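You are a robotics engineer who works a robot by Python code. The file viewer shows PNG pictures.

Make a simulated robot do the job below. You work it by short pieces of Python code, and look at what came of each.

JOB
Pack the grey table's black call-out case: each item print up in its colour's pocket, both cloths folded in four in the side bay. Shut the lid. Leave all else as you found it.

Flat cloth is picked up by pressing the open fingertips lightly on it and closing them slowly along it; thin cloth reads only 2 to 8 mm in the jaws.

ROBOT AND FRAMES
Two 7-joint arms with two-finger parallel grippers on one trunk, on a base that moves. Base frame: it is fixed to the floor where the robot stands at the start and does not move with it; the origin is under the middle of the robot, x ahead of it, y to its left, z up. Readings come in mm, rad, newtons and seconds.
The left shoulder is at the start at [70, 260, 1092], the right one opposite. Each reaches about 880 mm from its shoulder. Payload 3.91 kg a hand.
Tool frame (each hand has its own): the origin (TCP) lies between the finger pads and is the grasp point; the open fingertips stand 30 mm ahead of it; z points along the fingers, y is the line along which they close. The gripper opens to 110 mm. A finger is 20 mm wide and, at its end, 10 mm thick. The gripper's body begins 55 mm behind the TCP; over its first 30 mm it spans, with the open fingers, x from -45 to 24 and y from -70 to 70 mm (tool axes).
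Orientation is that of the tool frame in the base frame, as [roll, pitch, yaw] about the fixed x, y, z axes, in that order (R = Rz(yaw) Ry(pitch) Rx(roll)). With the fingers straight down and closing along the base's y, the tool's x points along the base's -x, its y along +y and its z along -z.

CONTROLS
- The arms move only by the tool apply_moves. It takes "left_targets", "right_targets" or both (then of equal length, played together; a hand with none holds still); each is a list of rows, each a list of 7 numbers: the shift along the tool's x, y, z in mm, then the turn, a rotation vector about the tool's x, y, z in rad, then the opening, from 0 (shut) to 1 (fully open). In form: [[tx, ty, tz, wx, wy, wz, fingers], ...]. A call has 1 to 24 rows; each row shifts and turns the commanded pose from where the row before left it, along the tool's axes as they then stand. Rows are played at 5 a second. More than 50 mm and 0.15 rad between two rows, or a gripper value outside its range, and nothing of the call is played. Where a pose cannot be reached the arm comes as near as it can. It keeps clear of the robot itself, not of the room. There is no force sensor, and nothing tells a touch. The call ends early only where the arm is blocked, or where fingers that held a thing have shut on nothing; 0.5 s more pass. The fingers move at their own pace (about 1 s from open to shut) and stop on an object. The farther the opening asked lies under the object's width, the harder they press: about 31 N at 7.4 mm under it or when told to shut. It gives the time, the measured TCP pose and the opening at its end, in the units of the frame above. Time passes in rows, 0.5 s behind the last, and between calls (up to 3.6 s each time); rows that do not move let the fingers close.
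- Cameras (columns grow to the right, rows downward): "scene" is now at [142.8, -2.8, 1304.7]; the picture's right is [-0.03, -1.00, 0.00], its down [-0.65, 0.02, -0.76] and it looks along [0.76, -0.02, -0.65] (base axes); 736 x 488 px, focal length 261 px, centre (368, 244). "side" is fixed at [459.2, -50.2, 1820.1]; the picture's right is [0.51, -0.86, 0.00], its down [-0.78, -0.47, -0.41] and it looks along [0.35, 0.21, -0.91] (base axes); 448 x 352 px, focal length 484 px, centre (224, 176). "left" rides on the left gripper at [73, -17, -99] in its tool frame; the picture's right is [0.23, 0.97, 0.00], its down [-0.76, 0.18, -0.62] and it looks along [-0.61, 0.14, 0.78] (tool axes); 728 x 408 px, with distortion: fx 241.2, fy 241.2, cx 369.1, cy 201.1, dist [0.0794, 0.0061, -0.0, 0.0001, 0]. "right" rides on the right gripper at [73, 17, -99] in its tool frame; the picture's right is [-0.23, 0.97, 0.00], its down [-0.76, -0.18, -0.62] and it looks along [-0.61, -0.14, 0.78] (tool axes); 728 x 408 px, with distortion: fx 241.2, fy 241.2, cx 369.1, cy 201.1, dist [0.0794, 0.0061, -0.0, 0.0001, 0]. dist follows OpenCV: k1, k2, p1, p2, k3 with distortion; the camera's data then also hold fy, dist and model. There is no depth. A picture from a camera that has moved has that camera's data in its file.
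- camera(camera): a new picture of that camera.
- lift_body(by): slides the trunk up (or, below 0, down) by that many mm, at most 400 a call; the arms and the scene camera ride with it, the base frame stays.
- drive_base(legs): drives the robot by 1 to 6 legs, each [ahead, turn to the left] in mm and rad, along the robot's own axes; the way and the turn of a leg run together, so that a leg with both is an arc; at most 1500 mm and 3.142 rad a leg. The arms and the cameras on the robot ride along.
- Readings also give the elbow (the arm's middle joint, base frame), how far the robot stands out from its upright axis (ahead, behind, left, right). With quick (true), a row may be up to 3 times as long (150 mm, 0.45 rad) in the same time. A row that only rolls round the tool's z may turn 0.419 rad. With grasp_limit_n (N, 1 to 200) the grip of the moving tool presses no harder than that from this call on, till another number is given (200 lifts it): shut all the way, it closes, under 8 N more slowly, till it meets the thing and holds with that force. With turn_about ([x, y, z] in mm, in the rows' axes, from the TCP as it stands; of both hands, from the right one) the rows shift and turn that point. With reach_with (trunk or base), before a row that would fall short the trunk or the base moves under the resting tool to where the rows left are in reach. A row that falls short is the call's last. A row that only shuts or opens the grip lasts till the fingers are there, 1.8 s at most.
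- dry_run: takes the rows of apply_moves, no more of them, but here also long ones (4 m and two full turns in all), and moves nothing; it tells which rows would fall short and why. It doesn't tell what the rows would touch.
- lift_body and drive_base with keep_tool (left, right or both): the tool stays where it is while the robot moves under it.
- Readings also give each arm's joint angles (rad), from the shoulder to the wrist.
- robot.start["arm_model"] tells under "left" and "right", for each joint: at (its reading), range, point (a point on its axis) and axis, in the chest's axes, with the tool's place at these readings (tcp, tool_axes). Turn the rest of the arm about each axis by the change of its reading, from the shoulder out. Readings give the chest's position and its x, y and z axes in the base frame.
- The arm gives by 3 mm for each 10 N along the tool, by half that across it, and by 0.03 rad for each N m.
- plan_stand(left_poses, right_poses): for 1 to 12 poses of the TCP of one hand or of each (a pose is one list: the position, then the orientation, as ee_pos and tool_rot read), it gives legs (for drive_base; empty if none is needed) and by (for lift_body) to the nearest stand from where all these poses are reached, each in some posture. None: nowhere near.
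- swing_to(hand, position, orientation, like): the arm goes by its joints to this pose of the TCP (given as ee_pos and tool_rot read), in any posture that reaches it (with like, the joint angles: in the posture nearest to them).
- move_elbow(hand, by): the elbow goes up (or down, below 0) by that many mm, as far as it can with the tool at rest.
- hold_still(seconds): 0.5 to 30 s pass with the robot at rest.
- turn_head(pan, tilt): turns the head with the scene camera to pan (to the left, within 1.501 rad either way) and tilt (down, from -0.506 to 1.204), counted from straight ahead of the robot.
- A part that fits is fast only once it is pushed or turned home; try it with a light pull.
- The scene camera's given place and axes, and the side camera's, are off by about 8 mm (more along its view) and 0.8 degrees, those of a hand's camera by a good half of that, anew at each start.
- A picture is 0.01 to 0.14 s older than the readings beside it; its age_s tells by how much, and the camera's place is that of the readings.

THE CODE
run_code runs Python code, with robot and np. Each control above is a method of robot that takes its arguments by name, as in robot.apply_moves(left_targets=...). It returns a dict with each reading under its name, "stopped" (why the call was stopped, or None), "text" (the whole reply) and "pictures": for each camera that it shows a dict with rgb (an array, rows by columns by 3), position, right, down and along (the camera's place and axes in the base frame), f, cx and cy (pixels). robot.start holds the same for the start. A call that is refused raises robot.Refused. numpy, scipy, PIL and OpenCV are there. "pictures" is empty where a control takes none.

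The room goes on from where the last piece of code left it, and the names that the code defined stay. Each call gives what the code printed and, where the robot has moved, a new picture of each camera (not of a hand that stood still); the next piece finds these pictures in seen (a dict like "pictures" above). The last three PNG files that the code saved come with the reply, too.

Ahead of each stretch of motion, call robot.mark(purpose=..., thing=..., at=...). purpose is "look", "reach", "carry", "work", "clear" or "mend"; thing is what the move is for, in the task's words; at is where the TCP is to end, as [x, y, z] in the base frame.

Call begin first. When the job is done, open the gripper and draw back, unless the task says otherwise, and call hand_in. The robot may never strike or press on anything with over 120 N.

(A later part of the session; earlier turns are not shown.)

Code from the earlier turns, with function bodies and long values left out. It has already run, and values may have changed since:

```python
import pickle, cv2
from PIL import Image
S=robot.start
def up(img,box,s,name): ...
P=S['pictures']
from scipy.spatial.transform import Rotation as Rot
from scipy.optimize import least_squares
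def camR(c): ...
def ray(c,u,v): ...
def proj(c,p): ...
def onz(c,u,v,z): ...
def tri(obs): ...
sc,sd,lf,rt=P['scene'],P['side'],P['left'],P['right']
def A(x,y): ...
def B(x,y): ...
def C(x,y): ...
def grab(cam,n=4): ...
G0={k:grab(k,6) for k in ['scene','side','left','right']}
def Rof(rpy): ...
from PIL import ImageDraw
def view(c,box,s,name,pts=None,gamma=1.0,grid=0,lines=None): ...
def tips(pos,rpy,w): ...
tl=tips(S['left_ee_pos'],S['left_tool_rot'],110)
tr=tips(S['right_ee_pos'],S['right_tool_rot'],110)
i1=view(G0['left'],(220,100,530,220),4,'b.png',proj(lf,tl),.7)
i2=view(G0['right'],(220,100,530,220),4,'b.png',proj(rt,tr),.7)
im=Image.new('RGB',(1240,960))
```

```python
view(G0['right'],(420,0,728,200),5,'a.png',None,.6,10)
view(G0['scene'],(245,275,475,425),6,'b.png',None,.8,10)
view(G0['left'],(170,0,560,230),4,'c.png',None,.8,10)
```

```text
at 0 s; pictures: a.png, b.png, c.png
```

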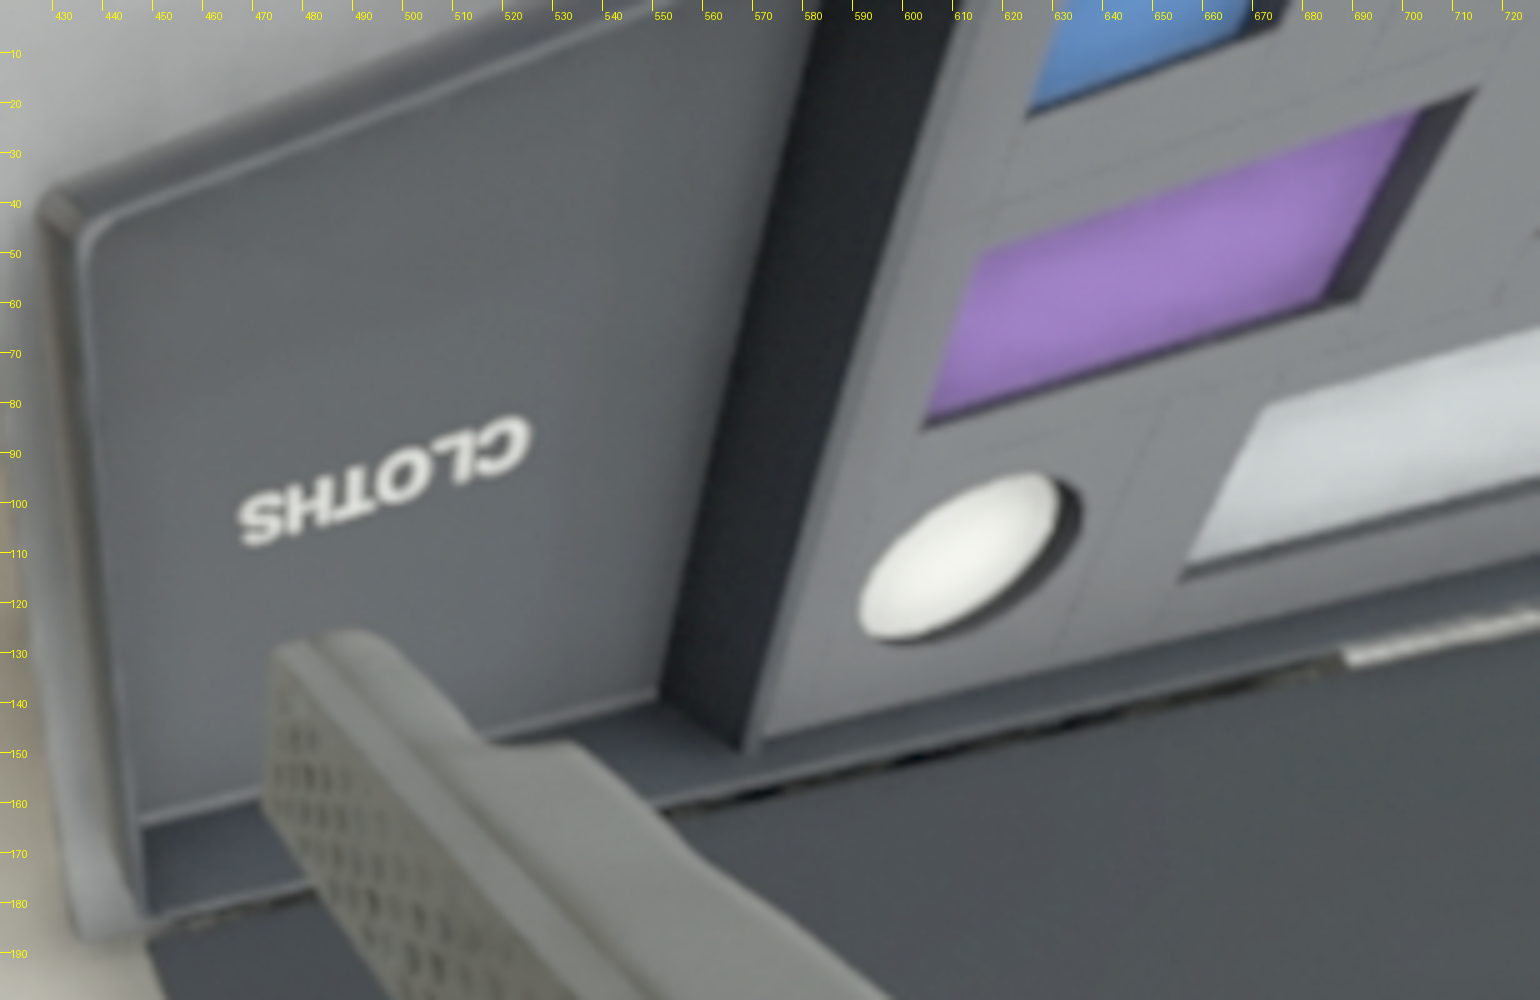

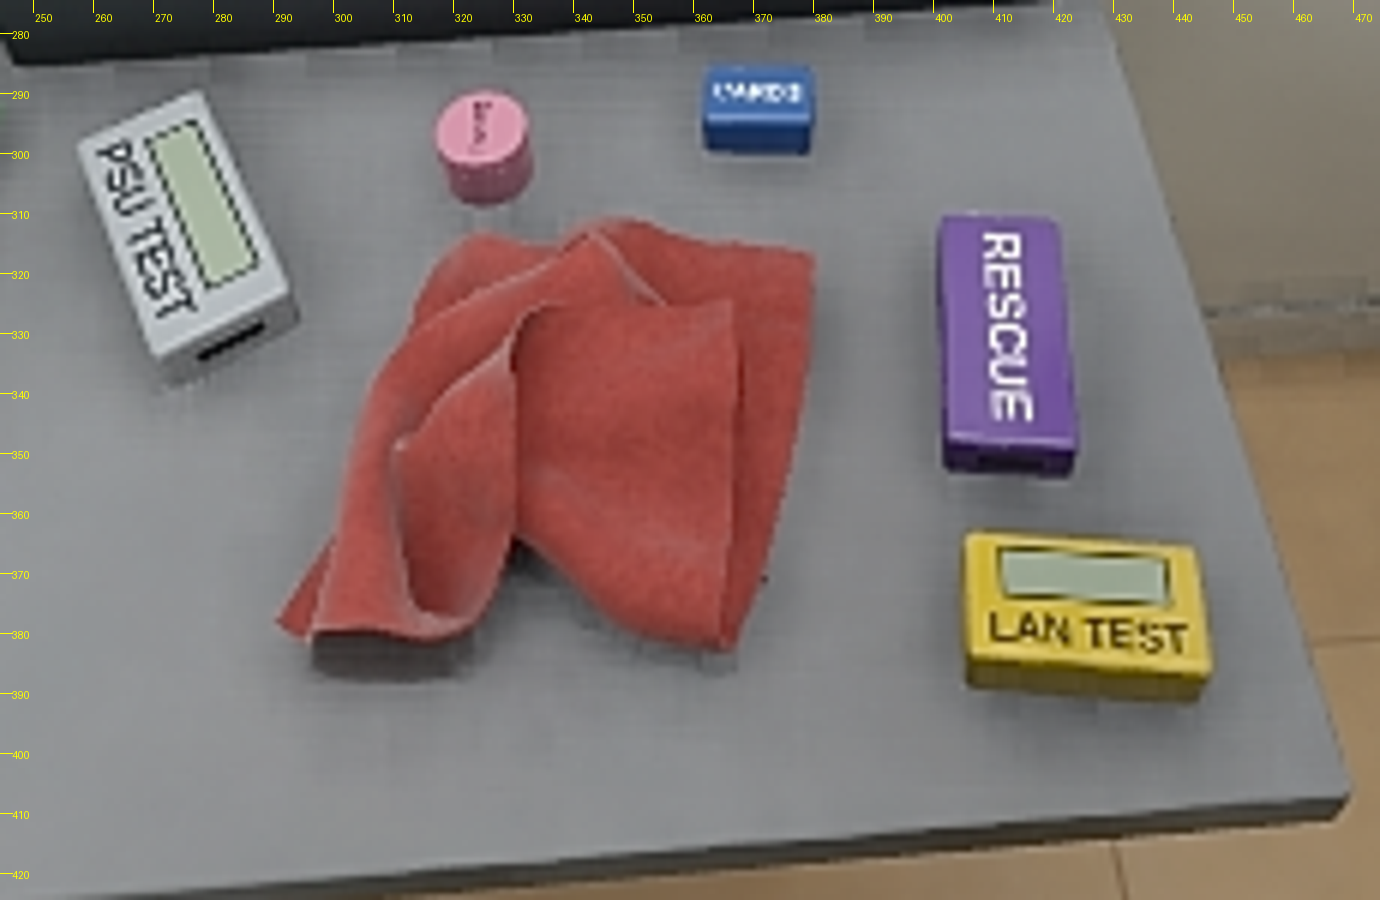

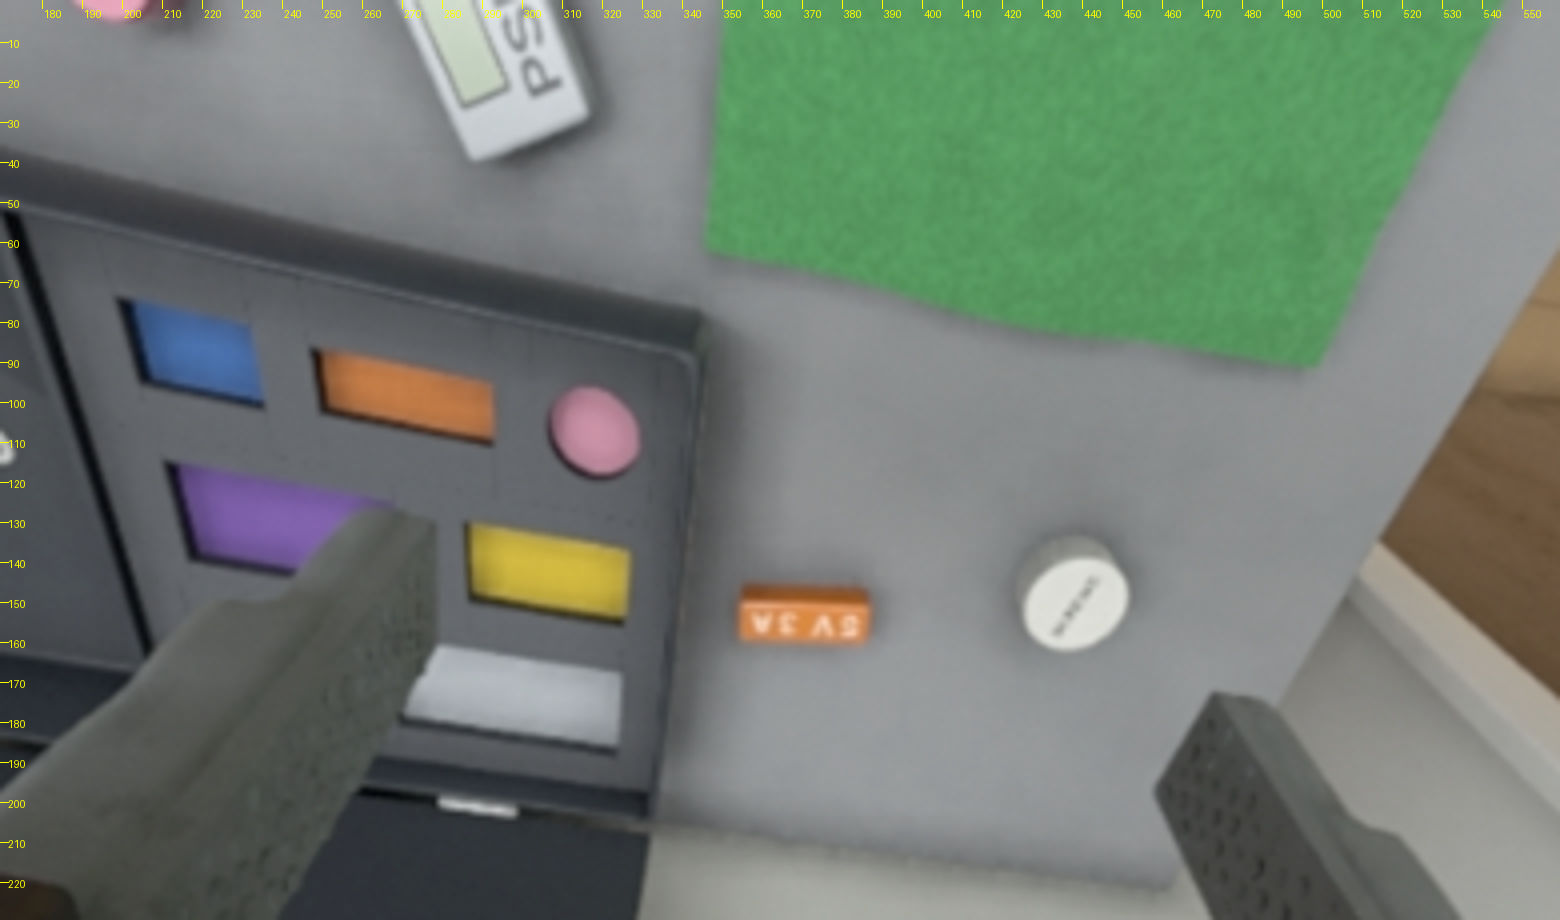

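```python
IM={}  # id -> (camname, cam)
OBS=[] # (imgid, ptname, u,v, sigma)
KNOWN={} # ptname -> xyz
def addim(i,name,c): IM[i]=(name,c)
for k in G0: addim(k+'0',k,G0[k])
def addobs(i,org,s,d,sig=.6):
    for n,(x,y) in d.items(): OBS.append((i,n,org[0]+x/s-.5,org[1]+y/s-.5,sig))
addobs('scene0',(225,195),7,dict(f_gFL=(310,198),f_gFR=(568,182),f_gNR=(560,255),f_gNL=(287,269),f_yFL=(270,312),f_yFR=(452,301),f_yNR=(443,368),f_yNL=(251,378),
 f_pFL=(526,290),f_pFR=(754,278),f_pNR=(751,351),f_pNL=(512,364),f_oFL=(385,430),f_oFR=(567,420),f_oNR=(563,470),f_oNL=(372,480),f_bFL=(624,411),f_bFR=(749,404),f_bNL=(617,469),
 f_w=(697,210),f_k=(263,463),hL=(460,103),hR=(1083,69),cloths=(1077,361),t_gFR=(140,681)))
addobs('side0',(90,145),5,dict(f_gFL=(367,163),f_gFR=(577,265),f_gNR=(523,362),f_gNL=(309,258),f_yFL=(279,303),f_yFR=(418,373),f_yNR=(372,453),f_yNL=(231,380),
 f_pFL=(478,397),f_pFR=(662,490),f_pNR=(611,582),f_pNL=(426,487),f_oFL=(303,505),f_oFR=(440,577),f_oNR=(410,631),f_oNL=(271,556),f_bFL=(486,593),f_bFR=(581,641),f_bNR=(545,712),f_bNL=(449,660),
 f_w=(661,370),f_k=(205,487),hL=(513,153),hR=(1071,421),cloths=(908,690),t_gFR=(68,609),psu1=(97,719),psu2=(211,718),psu3=(193,985),psu4=(73,984),pinktop=(404,917)))
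addobs('left0',(150,55),6,dict(f_bNR=(292,115),f_bNL=(496,155),f_bFL=(518,284),f_bFR=(331,246),f_oNR=(584,190),f_oNL=(860,243),f_oFL=(861,340),f_oFR=(600,290),f_pNR=(364,360),f_pFR=(405,511),
 f_yNR=(815,453),f_yNL=(1068,494),f_yFL=(1057,608),f_yFR=(821,573),f_gNL=(1054,680),f_gFL=(1046,801),f_gFR=(718,754),f_k=(1010,319),hL=(836,881),t_gFR=(1176,45)))
addobs('left0',(170,0),4,dict(t_gFL=(1318,368),whitetop=(1076,604),psu1=(591,116),psu2=(472,163),orgtop=(804,623),t_BL=(1175,893)))
addobs('right0',(420,0),5,dict(f_bFR=(1023,123),f_bFL=(1282,30),f_pNR=(980,252),f_pNL=(1482,84),f_pFL=(1360,301),f_pFR=(918,433),f_w=(972,559),f_gNR=(1265,406),f_gFR=(1175,585),cloths=(385,481)))
addobs('scene0',(245,275),6,dict(psu1=(77,145),psu2=(200,89),psu3=(290,291),psu4=(157,361),pinktop=(482,126)))
addobs('scene0',(150,100),4,dict(whitetop=(124,634),lidTL=(355,110),lidTR=(1051,78),t_BL=(85,500)),1.)
addobs('scene0',(0,260),3,dict(t_gFL=(402,118)))
addobs('side0',(0,60),3,dict(lidTL=(462,83),lidTR=(1145,390),t_BL=(190,127),orgtop=(341,402)),1.)
addobs('side0',(0,160),8,dict(whitetop=(468,177),t_gFL=(62,423)))
# fingertip inner corners
def tipk(n,side,x,y): KNOWN[n]=(np.array(S[side+'_ee_pos']),Rof(S[side+'_tool_rot']),np.array([x,y,30.]))
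for s_ in ('left','right'):
    for nx,x in (('n',10),('f',-10)):
        for ny,y in (('p',55),('m',-55)): tipk(s_[0].upper()+nx+ny,s_,x,y)
addobs('left0',(220,100),4,dict(Lnm=(236,122),Lnp=(1016,292),Lfp=(954,392)),1.5)
addobs('right0',(220,100),4,dict(Rnm=(240,765-480),Rfm=(293,862-480),Rnp=(1018,598-480),Rfp=(1010,725-480)),1.5)
addobs('scene0',(80,110),6,dict(Lfp=(217,334),Lnp=(165,365),Lnm=(603,356)),1.)
addobs('scene0',(430,100),6,dict(Rnp=(191,752-450),Rfm=(553,716-450),Rnm=(588,745-450)),1.)
CAMS=['scene','side','left','right']
def corr(c,x):
    c=dict(c); R=camR(c); c['position']=np.array(c['position'],float)+R.T@x[:3]
    R2=Rot.from_rotvec(x[3:]).as_matrix()@R
    c['right'],c['down'],c['along']=R2; return c
CAL={k:np.zeros(6) for k in CAMS}
def BA(verbose=True):
    global CAL,PT,ZF,ZT,TIP
    names=sorted({o[1] for o in OBS if o[1] not in KNOWN})
    init={}
    for n in names:
        ob=[(corr(IM[i][1],CAL[IM[i][0]]),u,v) for i,m,u,v,s in OBS if m==n]
        init[n]=tri(ob)[0] if len(ob)>1 else onz(*ob[0],850 if n.startswith('f_') else 810)
    x0=np.concatenate([np.concatenate([CAL[k] for k in CAMS]),[850,810,0,0]]+[init[n] for n in names])
    idx={n:28+3*j for j,n in enumerate(names)}
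    byim={i:[o for o in OBS if o[0]==i] for i in IM}
    def res(x,rep=False):
        r=[]
        for j,k in enumerate(CAMS):
            f=1 if j<2 else .55
            r+=list(x[6*j:6*j+6]/(f*np.array([7,7,10,.012,.012,.012])))
        r+=[x[26]/2.,x[27]/2.]
        for n in names:
            if n.startswith('f_'): r.append((x[idx[n]+2]-x[24])/.2)
            if n.startswith('t_'): r.append((x[idx[n]+2]-x[25])/1.5)
        for i,ol in byim.items():
            if not ol: continue
            k,c=IM[i]; j=CAMS.index(k); cc=corr(c,x[6*j:6*j+6])
            pts=[]
            for o in ol:
                n=o[1]
                if n in KNOWN:
                    p,R,t=KNOWN[n]; pts.append(p+R@(t+[0,np.sign(t[1])*x[26],x[27]]))
                else: pts.append(x[idx[n]:idx[n]+3])
            e=np.atleast_2d(proj(cc,pts))-np.array([o[2:4] for o in ol])
            if rep:
                print(i,'rms',np.sqrt((e**2).mean()).round(2),[(o[1],ee.round(1).tolist()) for o,ee in zip(ol,e) if np.abs(ee).max()>1.2])
            r+=list((e/np.array([o[4] for o in ol])[:,None]).ravel())
        return np.array(r)
    s=least_squares(res,x0,x_scale='jac',loss='soft_l1',f_scale=2)
    x=s.x; CAL={k:x[6*j:6*j+6] for j,k in enumerate(CAMS)}; ZF,ZT=x[24:26]; TIP=x[26:28]
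    PT={n:x[idx[n]:idx[n]+3] for n in names}
    cov=np.linalg.inv(s.jac.T@s.jac); sd_=np.sqrt(np.diag(cov))
    if verbose:
        res(x,True)
        for j,k in enumerate(CAMS): print(k,CAL[k][:3],np.degrees(CAL[k][3:]).round(2).tolist(),'+-',sd_[6*j:6*j+3],np.degrees(sd_[6*j+3:6*j+6]).round(2).tolist())
        print('ZF',ZF,'ZT',ZT,'tip',TIP,sd_[24:28])
    return {n:sd_[idx[n]:idx[n]+3] for n in names}
sdv=BA()
for n in PT: print(n,PT[n],sdv[n])
```

```text
scene0 rms 0.29 [('t_BL', [-1.7, -0.1])]
side0 rms 0.25 [('t_BL', [-1.3, -0.6])]
left0 rms 0.27 []
right0 rms 0.31 []
scene [-7.4  6.2  5.3] [0.58, 1.91, -0.06] +- [2.7 2.6 1.6] [0.27, 0.23, 0.12]
side [ 1.   3.5 -3.8] [-0.31, 0.53, 0.11] +- [4.7 5.4 3.6] [0.31, 0.27, 0.2]
left [-4.  -0.3  4.3] [0.07, 0.37, 0.26] +- [0.9 1.3 1.9] [0.25, 0.23, 0.17]
right [-4.1  0.1  2.1] [0.0, -0.09, 0.3] +- [0.7 1.3 2. ] [0.27, 0.18, 0.17]
ZF 846.4481581622941 ZT 809.0297280695949 tip [ 1.4 -1.2] [2.8 3.5 0.6 1.8]
cloths [690.3 -17.7 809.9] [2.3 1.2 3.7]
f_bFL [627.2 148.3 846.5] [1.8 1.  2.9]
f_bFR [630.1 103.7 846.4] [1.8 0.9 2.9]
f_bNL [596.5 146.4 846.5] [1.8 1.  2.9]
f_bNR [599.6 101.6 846.4] [1.9 1.1 2.9]
f_gFL [762.5 299.6 846.4] [2.5 1.6 2.9]
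f_gFR [769.5 192.5 846.4] [2.4 1.2 2.9]
f_gNL [713.2 296.2 846.5] [2.3 1.5 2.9]
f_gNR [719.5 189.5 846.5] [2.3 1.2 2.9]
f_k [604.2 273.1 846.5] [1.8 1.3 2.9]
f_oFL [619.5 234.  846.4] [1.9 1.2 2.9]
f_oFR [623.1 168.  846.5] [1.9 1.1 2.9]
f_oNL [594.6 233.  846.4] [1.8 1.2 2.9]
f_oNR [598.7 166.3 846.4] [1.8 1.1 2.9]
f_pFL [697.  197.2 846.4] [2.2 1.2 2.9]
f_pFR [702.1 108.7 846.4] [2.1 1.  2.9]
f_pNL [652.5 194.6 846.5] [2.  1.2 2.9]
f_pNR [657.9 106.2 846.4] [1.9 0.9 2.9]
f_w [746.6 136.6 846.4] [2.3 1.1 2.9]
f_yFL [687.9 294.8 846.4] [2.2 1.5 2.9]
f_yFR [692.5 224.7 846.5] [2.2 1.3 2.9]
f_yNL [649.6 292.7 846.4] [2.  1.4 2.9]
f_yNR [654.  221.9 846.4] [2.  1.2 2.9]
hL [790.7 237.7 873.5] [2.8 1.4 3.5]
hR [807.5 -24.2 871.8] [3.3 1.4 4.3]
lidTL [ 823.8  324.7 1095.8] [3.8 2.8 3.8]
lidTR [ 848.4 -108.3 1096.7] [4.1 1.8 3.9]
orgtop [678.2 378.6 825.5] [3.5 2.2 6.6]
pinktop [504.5 108.2 832. ] [2.  1.3 3.8]
psu1 [505.2 260.8 824.9] [1.6 1.2 3.2]
psu2 [529.  220.5 826.3] [1.7 1.2 3.2]
psu3 [440.6 166.4 826.2] [1.8 1.5 3.9]
psu4 [416.6 206.7 824.2] [1.8 1.7 3.9]
t_BL [817.3 646.1 808.7] [4.  4.3 3.8]
t_gFL [524.4 563.  808.9] [2.  2.9 3.6]
t_gFR [537.3 304.9 809.5] [1.8 1.4 3.4]
whitetop [637.2 501.5 830.1] [2.7 3.1 5. ]
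at 0 s; pictures: none, as the robot has not moved
```

```python
def cc(name,c): return corr(c,CAL[name])
s0=cc('scene',G0['scene']); d0=cc('side',G0['side']); l0=cc('left',G0['left']); r0=cc('right',G0['right'])
def Z(c,org,s,xy,z): return onz(c,org[0]+xy[0]/s-.5,org[1]+xy[1]/s-.5,z)
zt=806
print('green',[Z(s0,(0,260),3,p,808) for p in [(735,98),(402,118),(100,513),(592,481)]])
print('table',[Z(s0,(0,260),3,p,zt) for p in [(0,556),(1410,443),(1278,0),(0,525),(425,0)]])
print('case bottom',[Z(s0,(225,195),7,p,zt) for p in [(157,636),(1378,558)]])
print('case top',[Z(s0,(225,195),7,p,868) for p in [(92,512),(1402,432),(1282,70),(256,128)]])
print('case top side',[Z(d0,(90,145),5,p,868) for p in [(60,515),(1258,520),(345,84),(578,792),(817,325)]])
o=(245,275)
print('blue',[Z(s0,o,6,p,828) for p in [(705,65),(812,66),(815,121),(702,120)]],[Z(s0,o,6,p,zt) for p in [(704,154),(810,155)]])
print('purple',[Z(s0,o,6,p,822) for p in [(940,214),(1056,216),(1078,444),(945,441)]],[Z(s0,o,6,p,zt) for p in [(944,472),(1072,478)]])
print('yellow',[Z(s0,o,6,p,825) for p in [(964,531),(1195,543),(1214,671),(966,657)]],[Z(s0,o,6,p,zt) for p in [(966,688),(1203,703)]])
print('psu bottom',[Z(s0,o,6,p,zt) for p in [(168,385),(299,318)]])
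print('red',[Z(s0,o,6,p,812) for p in [(275,622),(314,630),(728,650),(814,257),(731,299),(470,234),(620,218)]])
for n,ks in dict(grey='g',yellow='y',purple='p',orange='o',blue='b').items():
    q=[PT['f_'+ks+c] for c in ('NL','NR','FR','FL')]
    L=(q[0]-q[1]+q[3]-q[2])/2; W=(q[3]-q[0]+q[2]-q[1])/2
    print(n,np.mean(q,0),np.linalg.norm(L).round(1),np.linalg.norm(W).round(1),np.degrees(np.arctan2(-L[0],L[1])).round(1),np.degrees(np.arctan2(W[1],W[0])).round(1))
def down(yaw=0,tilt=0):
    # fingers down, yaw = turn about base z from the start pose
    return Rot.from_euler('z',yaw).as_matrix()@Rot.from_euler('y',-tilt).as_matrix()@np.diag([-1.,1,-1])
def pose(p,R): return list(map(float,p))+list(Rot.from_matrix(R).as_euler('xyz'))
for nm,side,p,yw in [('white','left',[637,501,845],0),('whiteP','left',[747,137,880],0),('whiteP','right',[747,137,880],0),('greyP','left',[741,244,880],-1.5),('greyP','left',[741,244,880],1.6),('purpleP','right',[677,152,880],1.6),('purpleP','right',[677,152,880],-1.5),('yelP','right',[671,258,880],1.6),('yelP','right',[671,258,880],-1.5),('blueP','right',[613,125,880],1.6),('blueP','right',[613,125,880],0),('yel','right',[330,-80,845],1.6),('yel','left',[330,-80,845],-1.6),('pur','left',[420,-60,845],0),('lid','right',[845,105,1120],0)]:
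    r=robot.plan_stand(**{side+'_poses':[pose(p,down(yw))]}); print(nm,side,yw,r.get('legs'),r.get('by'),r['text'][:100] if 'legs' not in r else '')
```

```text
green [array([537.8, 306.4, 808. ]), array([524.6, 563.7, 808. ]), array([265.7, 552.1, 808. ]), array([276.9, 293. , 808. ])]
table [array([248. , 589.2, 806. ]), array([ 289.4, -153.1,  806. ]), array([ 636.7, -140.6,  806. ]), array([261.5, 603.6, 806. ]), array([660.3, 635.1, 806. ])]
case bottom [array([560.3, 309. , 806. ]), array([ 584.9, -121.2,  806. ])]
case top [array([560.9, 310.2, 868. ]), array([ 585.3, -122.4,  868. ]), array([ 809. , -109.4,  868. ]), array([782.8, 323.2, 868. ])]
case top side [array([561.3, 310.1, 868. ]), array([ 810.3, -108.3,  868. ]), array([783. , 321.2, 868. ]), array([576.2,  70.5, 868. ]), array([791.6,  86.7, 868. ])]
blue [array([534.6,  26.1, 828. ]), array([533., -15., 828.]), array([506.8, -15. , 828. ]), array([508.3,  27. , 828. ])] [array([509.3,  27.1, 806. ]), array([507.8, -13.4, 806. ])]
purple [array([469.3, -57.9, 822. ]), array([467.5, -98.8, 822. ]), array([383.4, -92.3, 822. ]), array([385.2, -50.8, 822. ])] [array([383. , -51.2, 806. ]), array([380.2, -91.8, 806. ])]
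yellow [array([355.4, -53.2, 825. ]), array([ 350.7, -121.1,  825. ]), array([ 315.1, -118.4,  825. ]), array([319.9, -49.7, 825. ])] [array([318.6, -50.9, 806. ]), array([ 313.6, -118.2,  806. ])]
psu bottom [array([418.1, 208. , 806. ]), array([442.6, 168.4, 806. ])]
red [array([337.9, 152.9, 812. ]), array([335.4, 140.7, 812. ]), array([327.8,  17.9, 812. ]), array([459.2, -12.8, 812. ]), array([443.1,  16.8, 812. ]), array([471.5, 111.1, 812. ]), array([477.1,  57.1, 812. ])]
grey [741.2 244.5 846.4] 107.1 49.8 3.6 3.7
yellow [671.  258.5 846.4] 70.6 38.5 3.6 3.7
purple [677.4 151.6 846.4] 88.6 44.4 3.4 3.3
orange [609.  200.3 846.4] 66.4 24.7 3.4 3.2
blue [613.3 125.  846.5] 44.8 30.7 3.8 3.7
white left 0 [[75.0, 0.0]] 0.0 
whiteP left 0 [[150.0, 0.0]] 0.0 
whiteP right 0 [[0.0, 0.321], [237.2, 0.0], [0.0, -0.321]] 0.0 
greyP left -1.5 [[150.0, 0.0]] 0.0 
greyP left 1.6 [[150.0, 0.0]] 0.0 
purpleP right 1.6 [[0.0, 0.785], [212.1, 0.0], [0.0, -0.785]] 0.0 
purpleP right -1.5 [[0.0, 0.785], [212.1, 0.0], [0.0, -0.785]] 0.0 
yelP right 1.6 [[0.0, 0.588], [270.4, 0.0], [0.0, -0.588]] 0.0 
yelP right -1.5 [[0.0, 0.588], [270.4, 0.0], [0.0, -0.588]] 0.0 
blueP right 1.6 [[150.0, 0.0]] 0.0 
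blueP right 0 [[0.0, 0.464], [167.7, 0.0], [0.0, -0.464]] 0.0 
yel right 1.6 [] 0.0 
yel left -1.6 [] 0.0 
pur left 0 [] -200.0 
lid right 0 [[0.0, 0.644], [375.0, 0.0], [0.0, -0.644]] 0.0
at 0 s; pictures: scene, side
```

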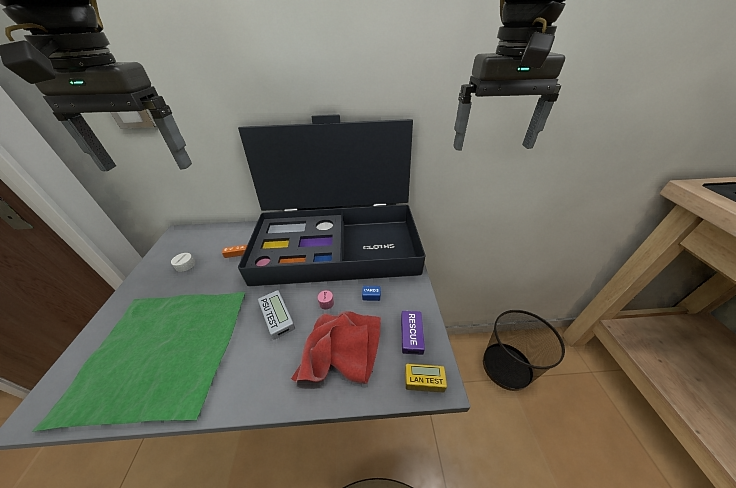

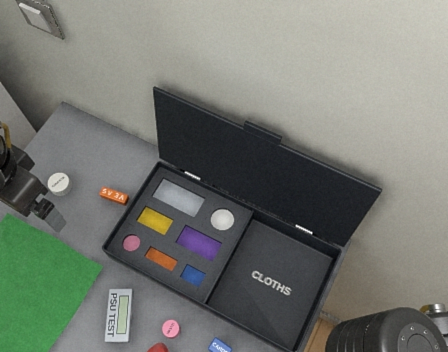

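```python
robot.mark(purpose="look",thing="grey table's front edge",at=[float(v) for v in S['left_ee_pos']])
r=robot.turn_head(pan=0.0,tilt=1.08)
print(r['text'])
LAST=r
g=grab('scene',5); G1=g
print({k:v for k,v in g.items() if k!='rgb'})
view(g,(0,0,736,488),2,'a.png',None,.7,50)
```

```text
clock: 1.2
left_ee_pos: [529.3, 347.6, 1156.3]
left_tool_rot: [3.142, 0.0, -3.142]
left_gripper_width: 110.0
left_joint angles: [2.583, 0.391, -2.498, 1.365, -1.459, 0.951, 2.147]
left_elbow: [280.0, 387.0, 1381.0]
right_ee_pos: [596.7, -211.3, 1147.7]
right_tool_rot: [-3.142, 0.0, 3.142]
right_gripper_width: 110.0
right_joint angles: [2.395, 0.028, -2.515, 0.99, -1.459, 1.14, 2.166]
right_elbow: [346.0, -253.0, 1353.0]
trunk travel left (down, up): [-602.0, 338.0]
robot x, y, heading: [-0.6, 1.5, 0.004]
stands out: [650.0, 280.0, 470.0, 330.0]
chest position: [0.2, 0.1, 1091.6]
chest axes: [[1.0, 0.0, -0.0002], [0.0, 1.0, -0.0001], [0.0002, 0.0001, 1.0]]
head pan, tilt: [0.0, 1.08]
{'position': array([ 119.7,    0.1, 1274.3]), 'right': array([-0., -1.,  0.]), 'down': array([-0.9,  0. , -0.5]), 'along': array([ 0.5, -0. , -0.9]), 'f': 261.4, 'cx': 368.0, 'cy': 244.0, 'age_s': 0.027}
at 1 s; pictures: scene, side, a.png
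```

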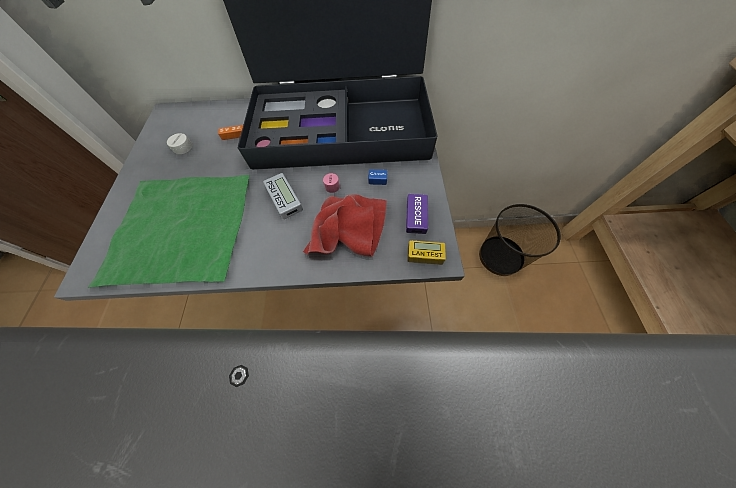

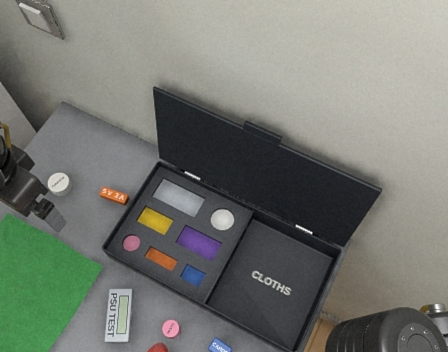

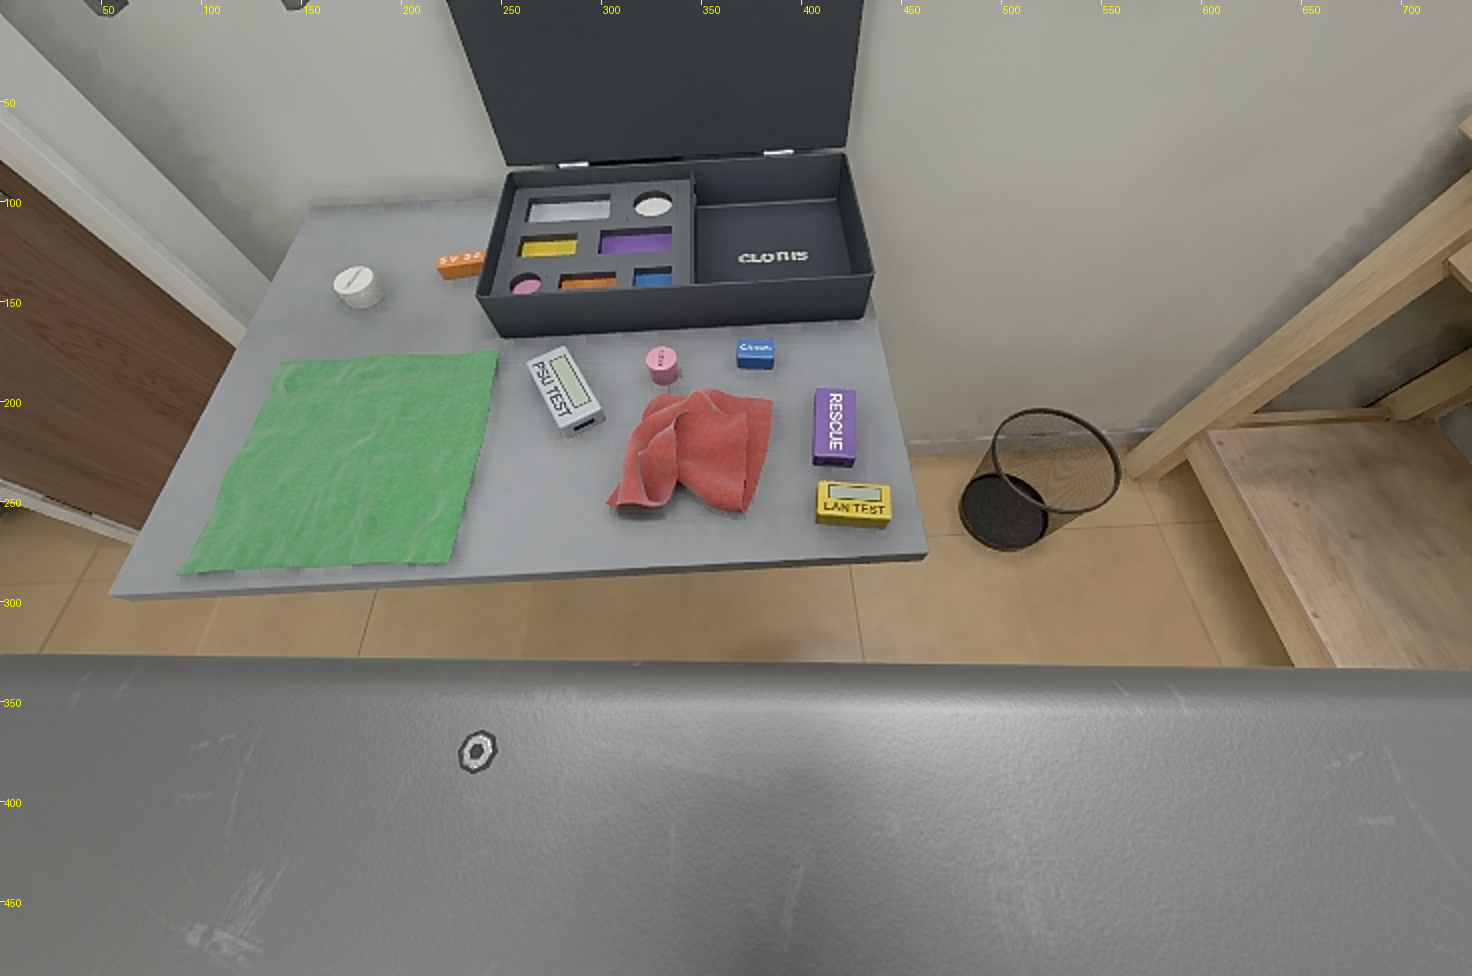

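```python
addim('scene1','scene',G1)
AM=S['arm_model']
def rotm(a,t):
    K=np.array([[0,-a[2],a[1]],[a[2],0,-a[0]],[-a[1],a[0],0]]); return np.eye(3)+np.sin(t)*K+(1-np.cos(t))*K@K
ARM={s:dict(at=np.array(AM[s]['at']),P=np.array(AM[s]['point']),A=np.array(AM[s]['axis'])/np.linalg.norm(AM[s]['axis'],axis=1)[:,None],tcp=np.array(AM[s]['tcp']),R=np.array(AM[s]['tool_axes']).T,rng=np.array(AM[s]['range'])) for s in ('left','right')}
def fk(s,q):
    m=ARM[s]; R=np.eye(3); t=np.zeros(3); ps=[]; ax=[]
    for i in range(7):
        ps.append(R@m['P'][i]+t); ax.append(R@m['A'][i])
        Ri=rotm(m['A'][i],q[i]-m['at'][i]); t=t+R@(m['P'][i]-Ri@m['P'][i]); R=R@Ri
    return R@m['tcp']+t,R@m['R'],np.array(ps),np.array(ax)
def ik(s,p,R,q0,it=80,mg=.03):
    m=ARM[s]; q=np.array(q0,float); lo,hi=m['rng'][:,0]+mg,m['rng'][:,1]-mg
    for k in range(it):
        pp,RR,ps,ax=fk(s,q)
        e=np.concatenate([p-pp,200*Rot.from_matrix(R@RR.T).as_rotvec()])
        if np.linalg.norm(e)<.3: break
        J=np.vstack([np.cross(ax,pp-ps).T,200*ax.T])
        for _ in range(3):
            dq=J.T@np.linalg.solve(J@J.T+100*np.eye(6),e)
            bad=((q<=lo+1e-6)&(dq<0))|((q>=hi-1e-6)&(dq>0))
            if not bad.any(): break
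            J[:,bad]=0
        q=np.clip(q+dq*min(1,.3/max(1e-9,np.abs(dq).max())),lo,hi)
    return q,np.linalg.norm(e)
def tochest(p,R,st):
    Rb=rotm([0,0,1],st[2]); return Rb.T@(np.array(p,float)-[st[0],st[1],st[3]]),Rb.T@R
for s in ('left',):
    q=ARM[s]['at'].copy()
    for e in (.035,.4,.7,1.0):
        q[3]=e; _,_,ps,_=fk(s,q); print(e,np.linalg.norm(ps[5]-ps[1]))
T=0.06
def test(st,lst):
    for nm,s,p,yw,tl in lst:
        pc,Rc=tochest(p,down(yw,tl),st); q,e=ik(s,pc,Rc,ARM[s]['at'],150)
        print(f'{nm:8s}{s:6s} yaw {yw:5.2f} err {e:5.1f}',np.round(q,2).tolist(),'elbow',fk(s,q)[2][3].round())
H=np.pi/2
lst=[('white','left',[637,501,845],0,0),('whiteP','left',[747,137,880],0,0),('whiteP','left',[747,137,880],0,.35),('orange','left',[678,379,845],H,0),('orange','left',[678,379,845],-H,0),('orgP','left',[609,200,880],H,0),('orgP','left',[609,200,880],-H,0),
('psu','left',[473,213,845],.55,0),('greyP','left',[741,244,880],H,0),('greyP','left',[741,244,880],-H,0),('pink','right',[504,108,850],0,0),('pinkP','right',[604,273,880],0,0),('pink','left',[504,108,850],0,0),
('blue','right',[521,6,845],H,0),('blueP','right',[613,125,880],H,0),('pur','right',[426,-75,845],0,0),('purP','right',[677,152,880],H,0),('purP','right',[677,152,880],-H,0),('yel','right',[335,-86,845],H,0),('yel','right',[335,-86,845],0,0),('yelP','right',[671,258,880],H,0),('yelP','right',[671,258,880],-H,0),('yelP','right',[671,258,880],0,0),
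('gNR','right',[285,300,836],0,0),('gFR','right',[530,312,836],0,0),('gNL','left',[275,545,836],0,0),('gFL','left',[520,555,836],0,0),('bay','right',[740,-18,860],0,0)]
test((80,170,T,1092),lst)
```

```text
0.035 624.7788367413053
0.4 624.373412935436
0.7 609.4892060681159
1.0 581.8876737380021
white   left   yaw  0.00 err   0.0 [1.98, 0.5, -2.32, 1.59, -1.03, 0.35, 2.56] elbow [393. 421. 118.]
whiteP  left   yaw  0.00 err  30.8 [1.88, -0.37, -2.54, 0.75, -0.69, 0.92, 2.97] elbow [407. 106.  82.]
whiteP  left   yaw  0.00 err   0.2 [1.85, -0.36, -2.2, 0.84, -1.03, 0.34, 2.83] elbow [407. 104.  79.]
orange  left   yaw  1.57 err 115.0 [1.52, -0.14, -2.54, 0.06, -1.44, 1.15, 2.97] elbow [440. 190. -44.]
orange  left   yaw -1.57 err   0.1 [1.99, 0.14, -2.45, 1.42, -0.81, 0.52, 1.24] elbow [424. 295. 133.]
orgP    left   yaw  1.57 err 214.4 [1.68, -0.37, -2.54, 0.35, -1.44, 1.71, 2.97] elbow [417. 106.  13.]
orgP    left   yaw -1.57 err   0.2 [2.06, -0.12, -2.22, 1.51, -0.88, 0.52, 1.6] elbow [408. 189. 158.]
psu     left   yaw  0.55 err 137.0 [1.75, -0.12, -1.94, 1.26, -1.44, 0.66, 2.97] elbow [438. 185.  56.]
greyP   left   yaw  1.57 err 131.0 [1.61, -0.34, -2.54, 0.06, -1.44, 1.15, 2.97] elbow [422. 118. -10.]
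greyP   left   yaw -1.57 err   0.1 [1.89, -0.27, -2.54, 0.79, -0.9, 0.92, 1.18] elbow [420. 142.  87.]
pink    right  yaw  0.00 err  64.7 [1.67, 0.3, -1.66, 1.84, -1.44, 0.23, 2.97] elbow [ 439. -341.   32.]
pinkP   right  yaw  0.00 err   3.5 [1.79, -0.25, -1.78, 1.11, -1.44, 0.32, 2.97] elbow [ 422. -138.   73.]
pink    left   yaw  0.00 err  45.1 [1.72, -0.27, -1.73, 1.34, -1.44, 0.31, 2.97] elbow [423. 129.  50.]
blue    right  yaw  1.57 err   0.0 [2.0, 0.43, -2.13, 2.19, -1.05, 0.11, 1.73] elbow [ 399. -396.  131.]
blueP   right  yaw  1.57 err   0.1 [2.03, 0.09, -2.15, 1.67, -1.0, 0.41, 1.61] elbow [ 417. -270.  152.]
pur     right  yaw  0.00 err  47.0 [2.22, 0.74, -2.54, 2.48, -0.78, -0.01, 2.97] elbow [ 317. -503.  155.]
purP    right  yaw  1.57 err   0.1 [2.0, -0.06, -2.28, 1.31, -0.95, 0.59, 1.46] elbow [ 421. -215.  138.]
purP    right  yaw -1.57 err 169.0 [1.58, -0.37, -2.54, 0.06, -1.44, 1.14, 2.97] elbow [ 416. -106.  -22.]
yel     right  yaw  1.57 err  82.6 [2.15, 0.56, -2.54, 2.48, -0.77, 0.15, 1.69] elbow [ 360. -446.  159.]
yel     right  yaw  0.00 err  89.7 [2.15, 0.8, -2.54, 2.48, -0.82, 0.15, 2.97] elbow [ 315. -519.  131.]
yelP    right  yaw  1.57 err   0.0 [1.95, -0.34, -2.34, 0.99, -0.94, 0.77, 1.5] elbow [ 402. -112.  110.]
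yelP    right  yaw -1.57 err  87.5 [1.34, -0.37, 0.48, 0.28, -1.44, -1.97, 2.97] elbow [ 425. -136.  -54.]
yelP    right  yaw  0.00 err   0.1 [1.85, -0.33, -2.13, 0.84, -1.25, 0.63, 2.83] elbow [ 409. -112.   82.]
gNR     right  yaw  0.00 err 180.4 [1.68, -0.37, -1.79, 1.33, -1.44, 0.58, 2.97] elbow [410. -95.  31.]
gFR     right  yaw  0.00 err  33.8 [1.7, -0.37, -1.79, 1.05, -1.44, 0.32, 2.97] elbow [409. -95.  38.]
gNL     left   yaw  0.00 err  87.0 [2.15, 0.94, -2.54, 2.48, -1.08, 0.13, 2.97] elbow [283. 555. 108.]
gFL     left   yaw  0.00 err   0.0 [2.09, 0.8, -2.36, 2.03, -1.06, 0.14, 2.64] elbow [324. 516. 119.]
bay     right  yaw  0.00 err   0.0 [1.86, 0.25, -2.19, 1.14, -1.19, 0.48, 2.52] elbow [ 432. -330.   90.]
at 1 s; pictures: none, as the robot has not moved
```

```python
def rmap(s,yaw,dz,q00):
    print(s,'yaw',yaw,'dz',dz)
    ys=list(range(-200,551,50)); print('     '+' '.join(f'{y:4d}' for y in ys))
    for x in range(700,149,-50):
        row=[]
        for y in ys:
            q,e=ik(s,np.array([x,y,dz],float),down(yaw),q00,60)
            row.append('   #' if e<1 else '   .')
        print(f'{x:4d} '+' '.join(row))
q00=[1.99,0.14,-2.45,1.42,-0.81,0.52,1.24]
for dz in (-156,-256,-356,-456): rmap('left',-H,dz,q00)
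```

```text
left yaw -1.5707963267948966 dz -156
     -200 -150 -100  -50    0   50  100  150  200  250  300  350  400  450  500  550
 700    .    .    .    .    .    .    .    .    .    #    .    .    .    .    .    .
 650    .    .    .    .    #    #    #    #    #    #    #    #    #    #    .    .
 600    .    .    .    #    #    #    #    #    #    #    #    #    #    #    #    #
 550    .    .    .    #    #    #    #    #    #    #    #    #    #    #    #    #
 500    .    .    #    #    #    #    #    #    #    #    #    #    #    #    #    #
 450    .    .    #    #    #    #    #    #    #    #    #    #    #    #    #    #
 400    .    .    #    #    #    #    #    #    #    #    #    #    #    #    #    .
 350    .    .    #    #    #    #    #    #    .    .    .    #    #    #    .    .
 300    .    .    #    #    #    #    .    .    .    .    .    .    .    .    .    .
 250    .    .    #    #    #    .    .    .    .    .    .    .    .    .    .    .
 200    .    .    .    #    #    .    .    .    .    .    .    .    .    .    .    .
 150    .    .    .    .    .    .    .    .    .    .    .    .    .    .    .    .
left yaw -1.5707963267948966 dz -256
     -200 -150 -100  -50    0   50  100  150  200  250  300  350  400  450  500  550
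 700    .    .    .    .    .    .    .    #    #    #    #    #    .    .    .    .
 650    .    .    .    .    #    #    #    #    #    #    #    #    #    #    #    .
 600    .    .    .    #    #    #    #    #    #    #    #    #    #    #    #    #
 550    .    .    .    #    #    #    #    #    #    #    #    #    #    #    #    #
 500    .    .    #    #    #    #    #    #    #    #    #    #    #    #    #    #
 450    .    .    #    #    #    #    #    #    #    #    #    #    #    #    #    #
 400    .    .    #    #    #    #    #    #    #    #    #    #    #    #    #    #
 350    .    .    #    #    #    #    #    #    #    .    .    #    #    #    #    .
 300    .    .    #    #    #    #    #    .    .    .    .    .    .    #    .    #
 250    .    .    .    #    #    .    .    .    .    .    .    .    .    .    .    #
 200    .    .    .    .    #    .    .    .    .    .    .    .    .    .    .    #
 150    .    .    .    .    .    .    .    .    .    .    .    .    .    .    .    .
left yaw -1.5707963267948966 dz -356
     -200 -150 -100  -50    0   50  100  150  200  250  300  350  400  450  500  550
 700    .    .    .    .    .    .    .    .    #    #    #    #    .    .    .    .
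 650    .    .    .    .    .    #    #    #    #    #    #    #    #    #    #    .
 600    .    .    .    .    #    #    #    #    #    #    #    #    #    #    #    #
 550    .    .    .    #    #    #    #    #    #    #    #    #    #    #    #    #
 500    .    .    #    #    #    #    #    #    #    #    #    #    #    #    #    #
 450    .    .    #    #    #    #    #    #    #    #    #    #    #    #    #    #
 400    .    .    #    #    #    #    #    #    #    #    #    #    #    #    #    #
 350    .    .    #    #    #    #    #    #    #    #    #    #    #    #    #    #
 300    .    .    #    #    #    #    #    #    .    .    .    #    #    #    #    #
 250    .    .    .    #    #    #    #    .    .    .    .    .    .    #    #    #
 200    .    .    .    .    #    #    .    .    .    .    .    .    .    .    #    #
 150    .    .    .    .    .    .    .    .    .    .    .    .    .    .    #    #
left yaw -1.5707963267948966 dz -456
     -200 -150 -100  -50    0   50  100  150  200  250  300  350  400  450  500  550
 700    .    .    .    .    .    .    .    .    .    .    .    .    .    .    .    .
 650    .    .    .    .    .    .    #    #    #    #    #    #    #    #    .    .
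 600    .    .    .    .    #    #    #    #    #    #    #    #    #    #    #    #
 550    .    .    .    #    #    #    #    #    #    #    #    #    #    #    #    #
 500    .    .    #    #    #    #    #    #    #    #    #    #    #    #    #    #
 450    .    .    #    #    #    #    #    #    #    #    #    #    #    #    #    #
 400    .    .    #    #    #    #    #    #    #    #    #    #    #    #    #    #
 350    .    .    #    #    #    #    #    #    #    #    #    #    #    #    #    #
 300    .    .    #    #    #    #    #    #    #    #    #    #    #    #    #    #
 250    .    .    #    #    #    #    #    #    #    #    #    #    #    #    #    #
 200    .    .    .    #    #    #    #    #    #    #    #    #    #    #    #    #
 150    .    .    .    .    .    #    .    #    .    .    .    #    #    #    #    #
at 1 s; pictures: none, as the robot has not moved
```

```python
def onx(c,u,v,x):
    d=ray(c,u,v); return c['position']+d*(x-c['position'][0])/d[0]
p=np.array(S['right_ee_pos'])
L=[]
for z in (-30,0,30,55,85,115,145): L.append(proj(s0,[p+[0,70,z],p+[0,-70,z]]))
for y in (-70,-60,60,70): L.append(proj(s0,[p+[0,y,-30],p+[0,y,145]]))
view(G0['scene'],(430,0,600,165),6,'a.png',None,.5,10,L)
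# pocket depth: floor edge of the purple pocket's left wall in the right camera
for z in (842,840,838,836,834): print(z,Z(r0,(420,0),5,(1421,107),z),Z(r0,(420,0),5,(1322,300),z),PT['f_pNL'],PT['f_pFL'])
print(Z(s0,(225,195),7,(640,301),838),Z(s0,(225,195),7,(640,284),846.4))
view(G1,(290,185,400,270),12,'b.png',None,.8,10)
```

```text
842 [655.  189.6 842. ] [695.8 192.9 842. ] [652.5 194.6 846.5] [697.  197.2 846.4]
840 [655.6 191.5 840. ] [696.7 194.8 840. ] [652.5 194.6 846.5] [697.  197.2 846.4]
838 [656.3 193.5 838. ] [697.5 196.7 838. ] [652.5 194.6 846.5] [697.  197.2 846.4]
836 [656.9 195.4 836. ] [698.4 198.7 836. ] [652.5 194.6 846.5] [697.  197.2 846.4]
834 [657.6 197.3 834. ] [699.2 200.6 834. ] [652.5 194.6 846.5] [697.  197.2 846.4]
[699.7 154.7 838. ] [700.  153.4 846.4]
at 1 s; pictures: a.png, b.png
```

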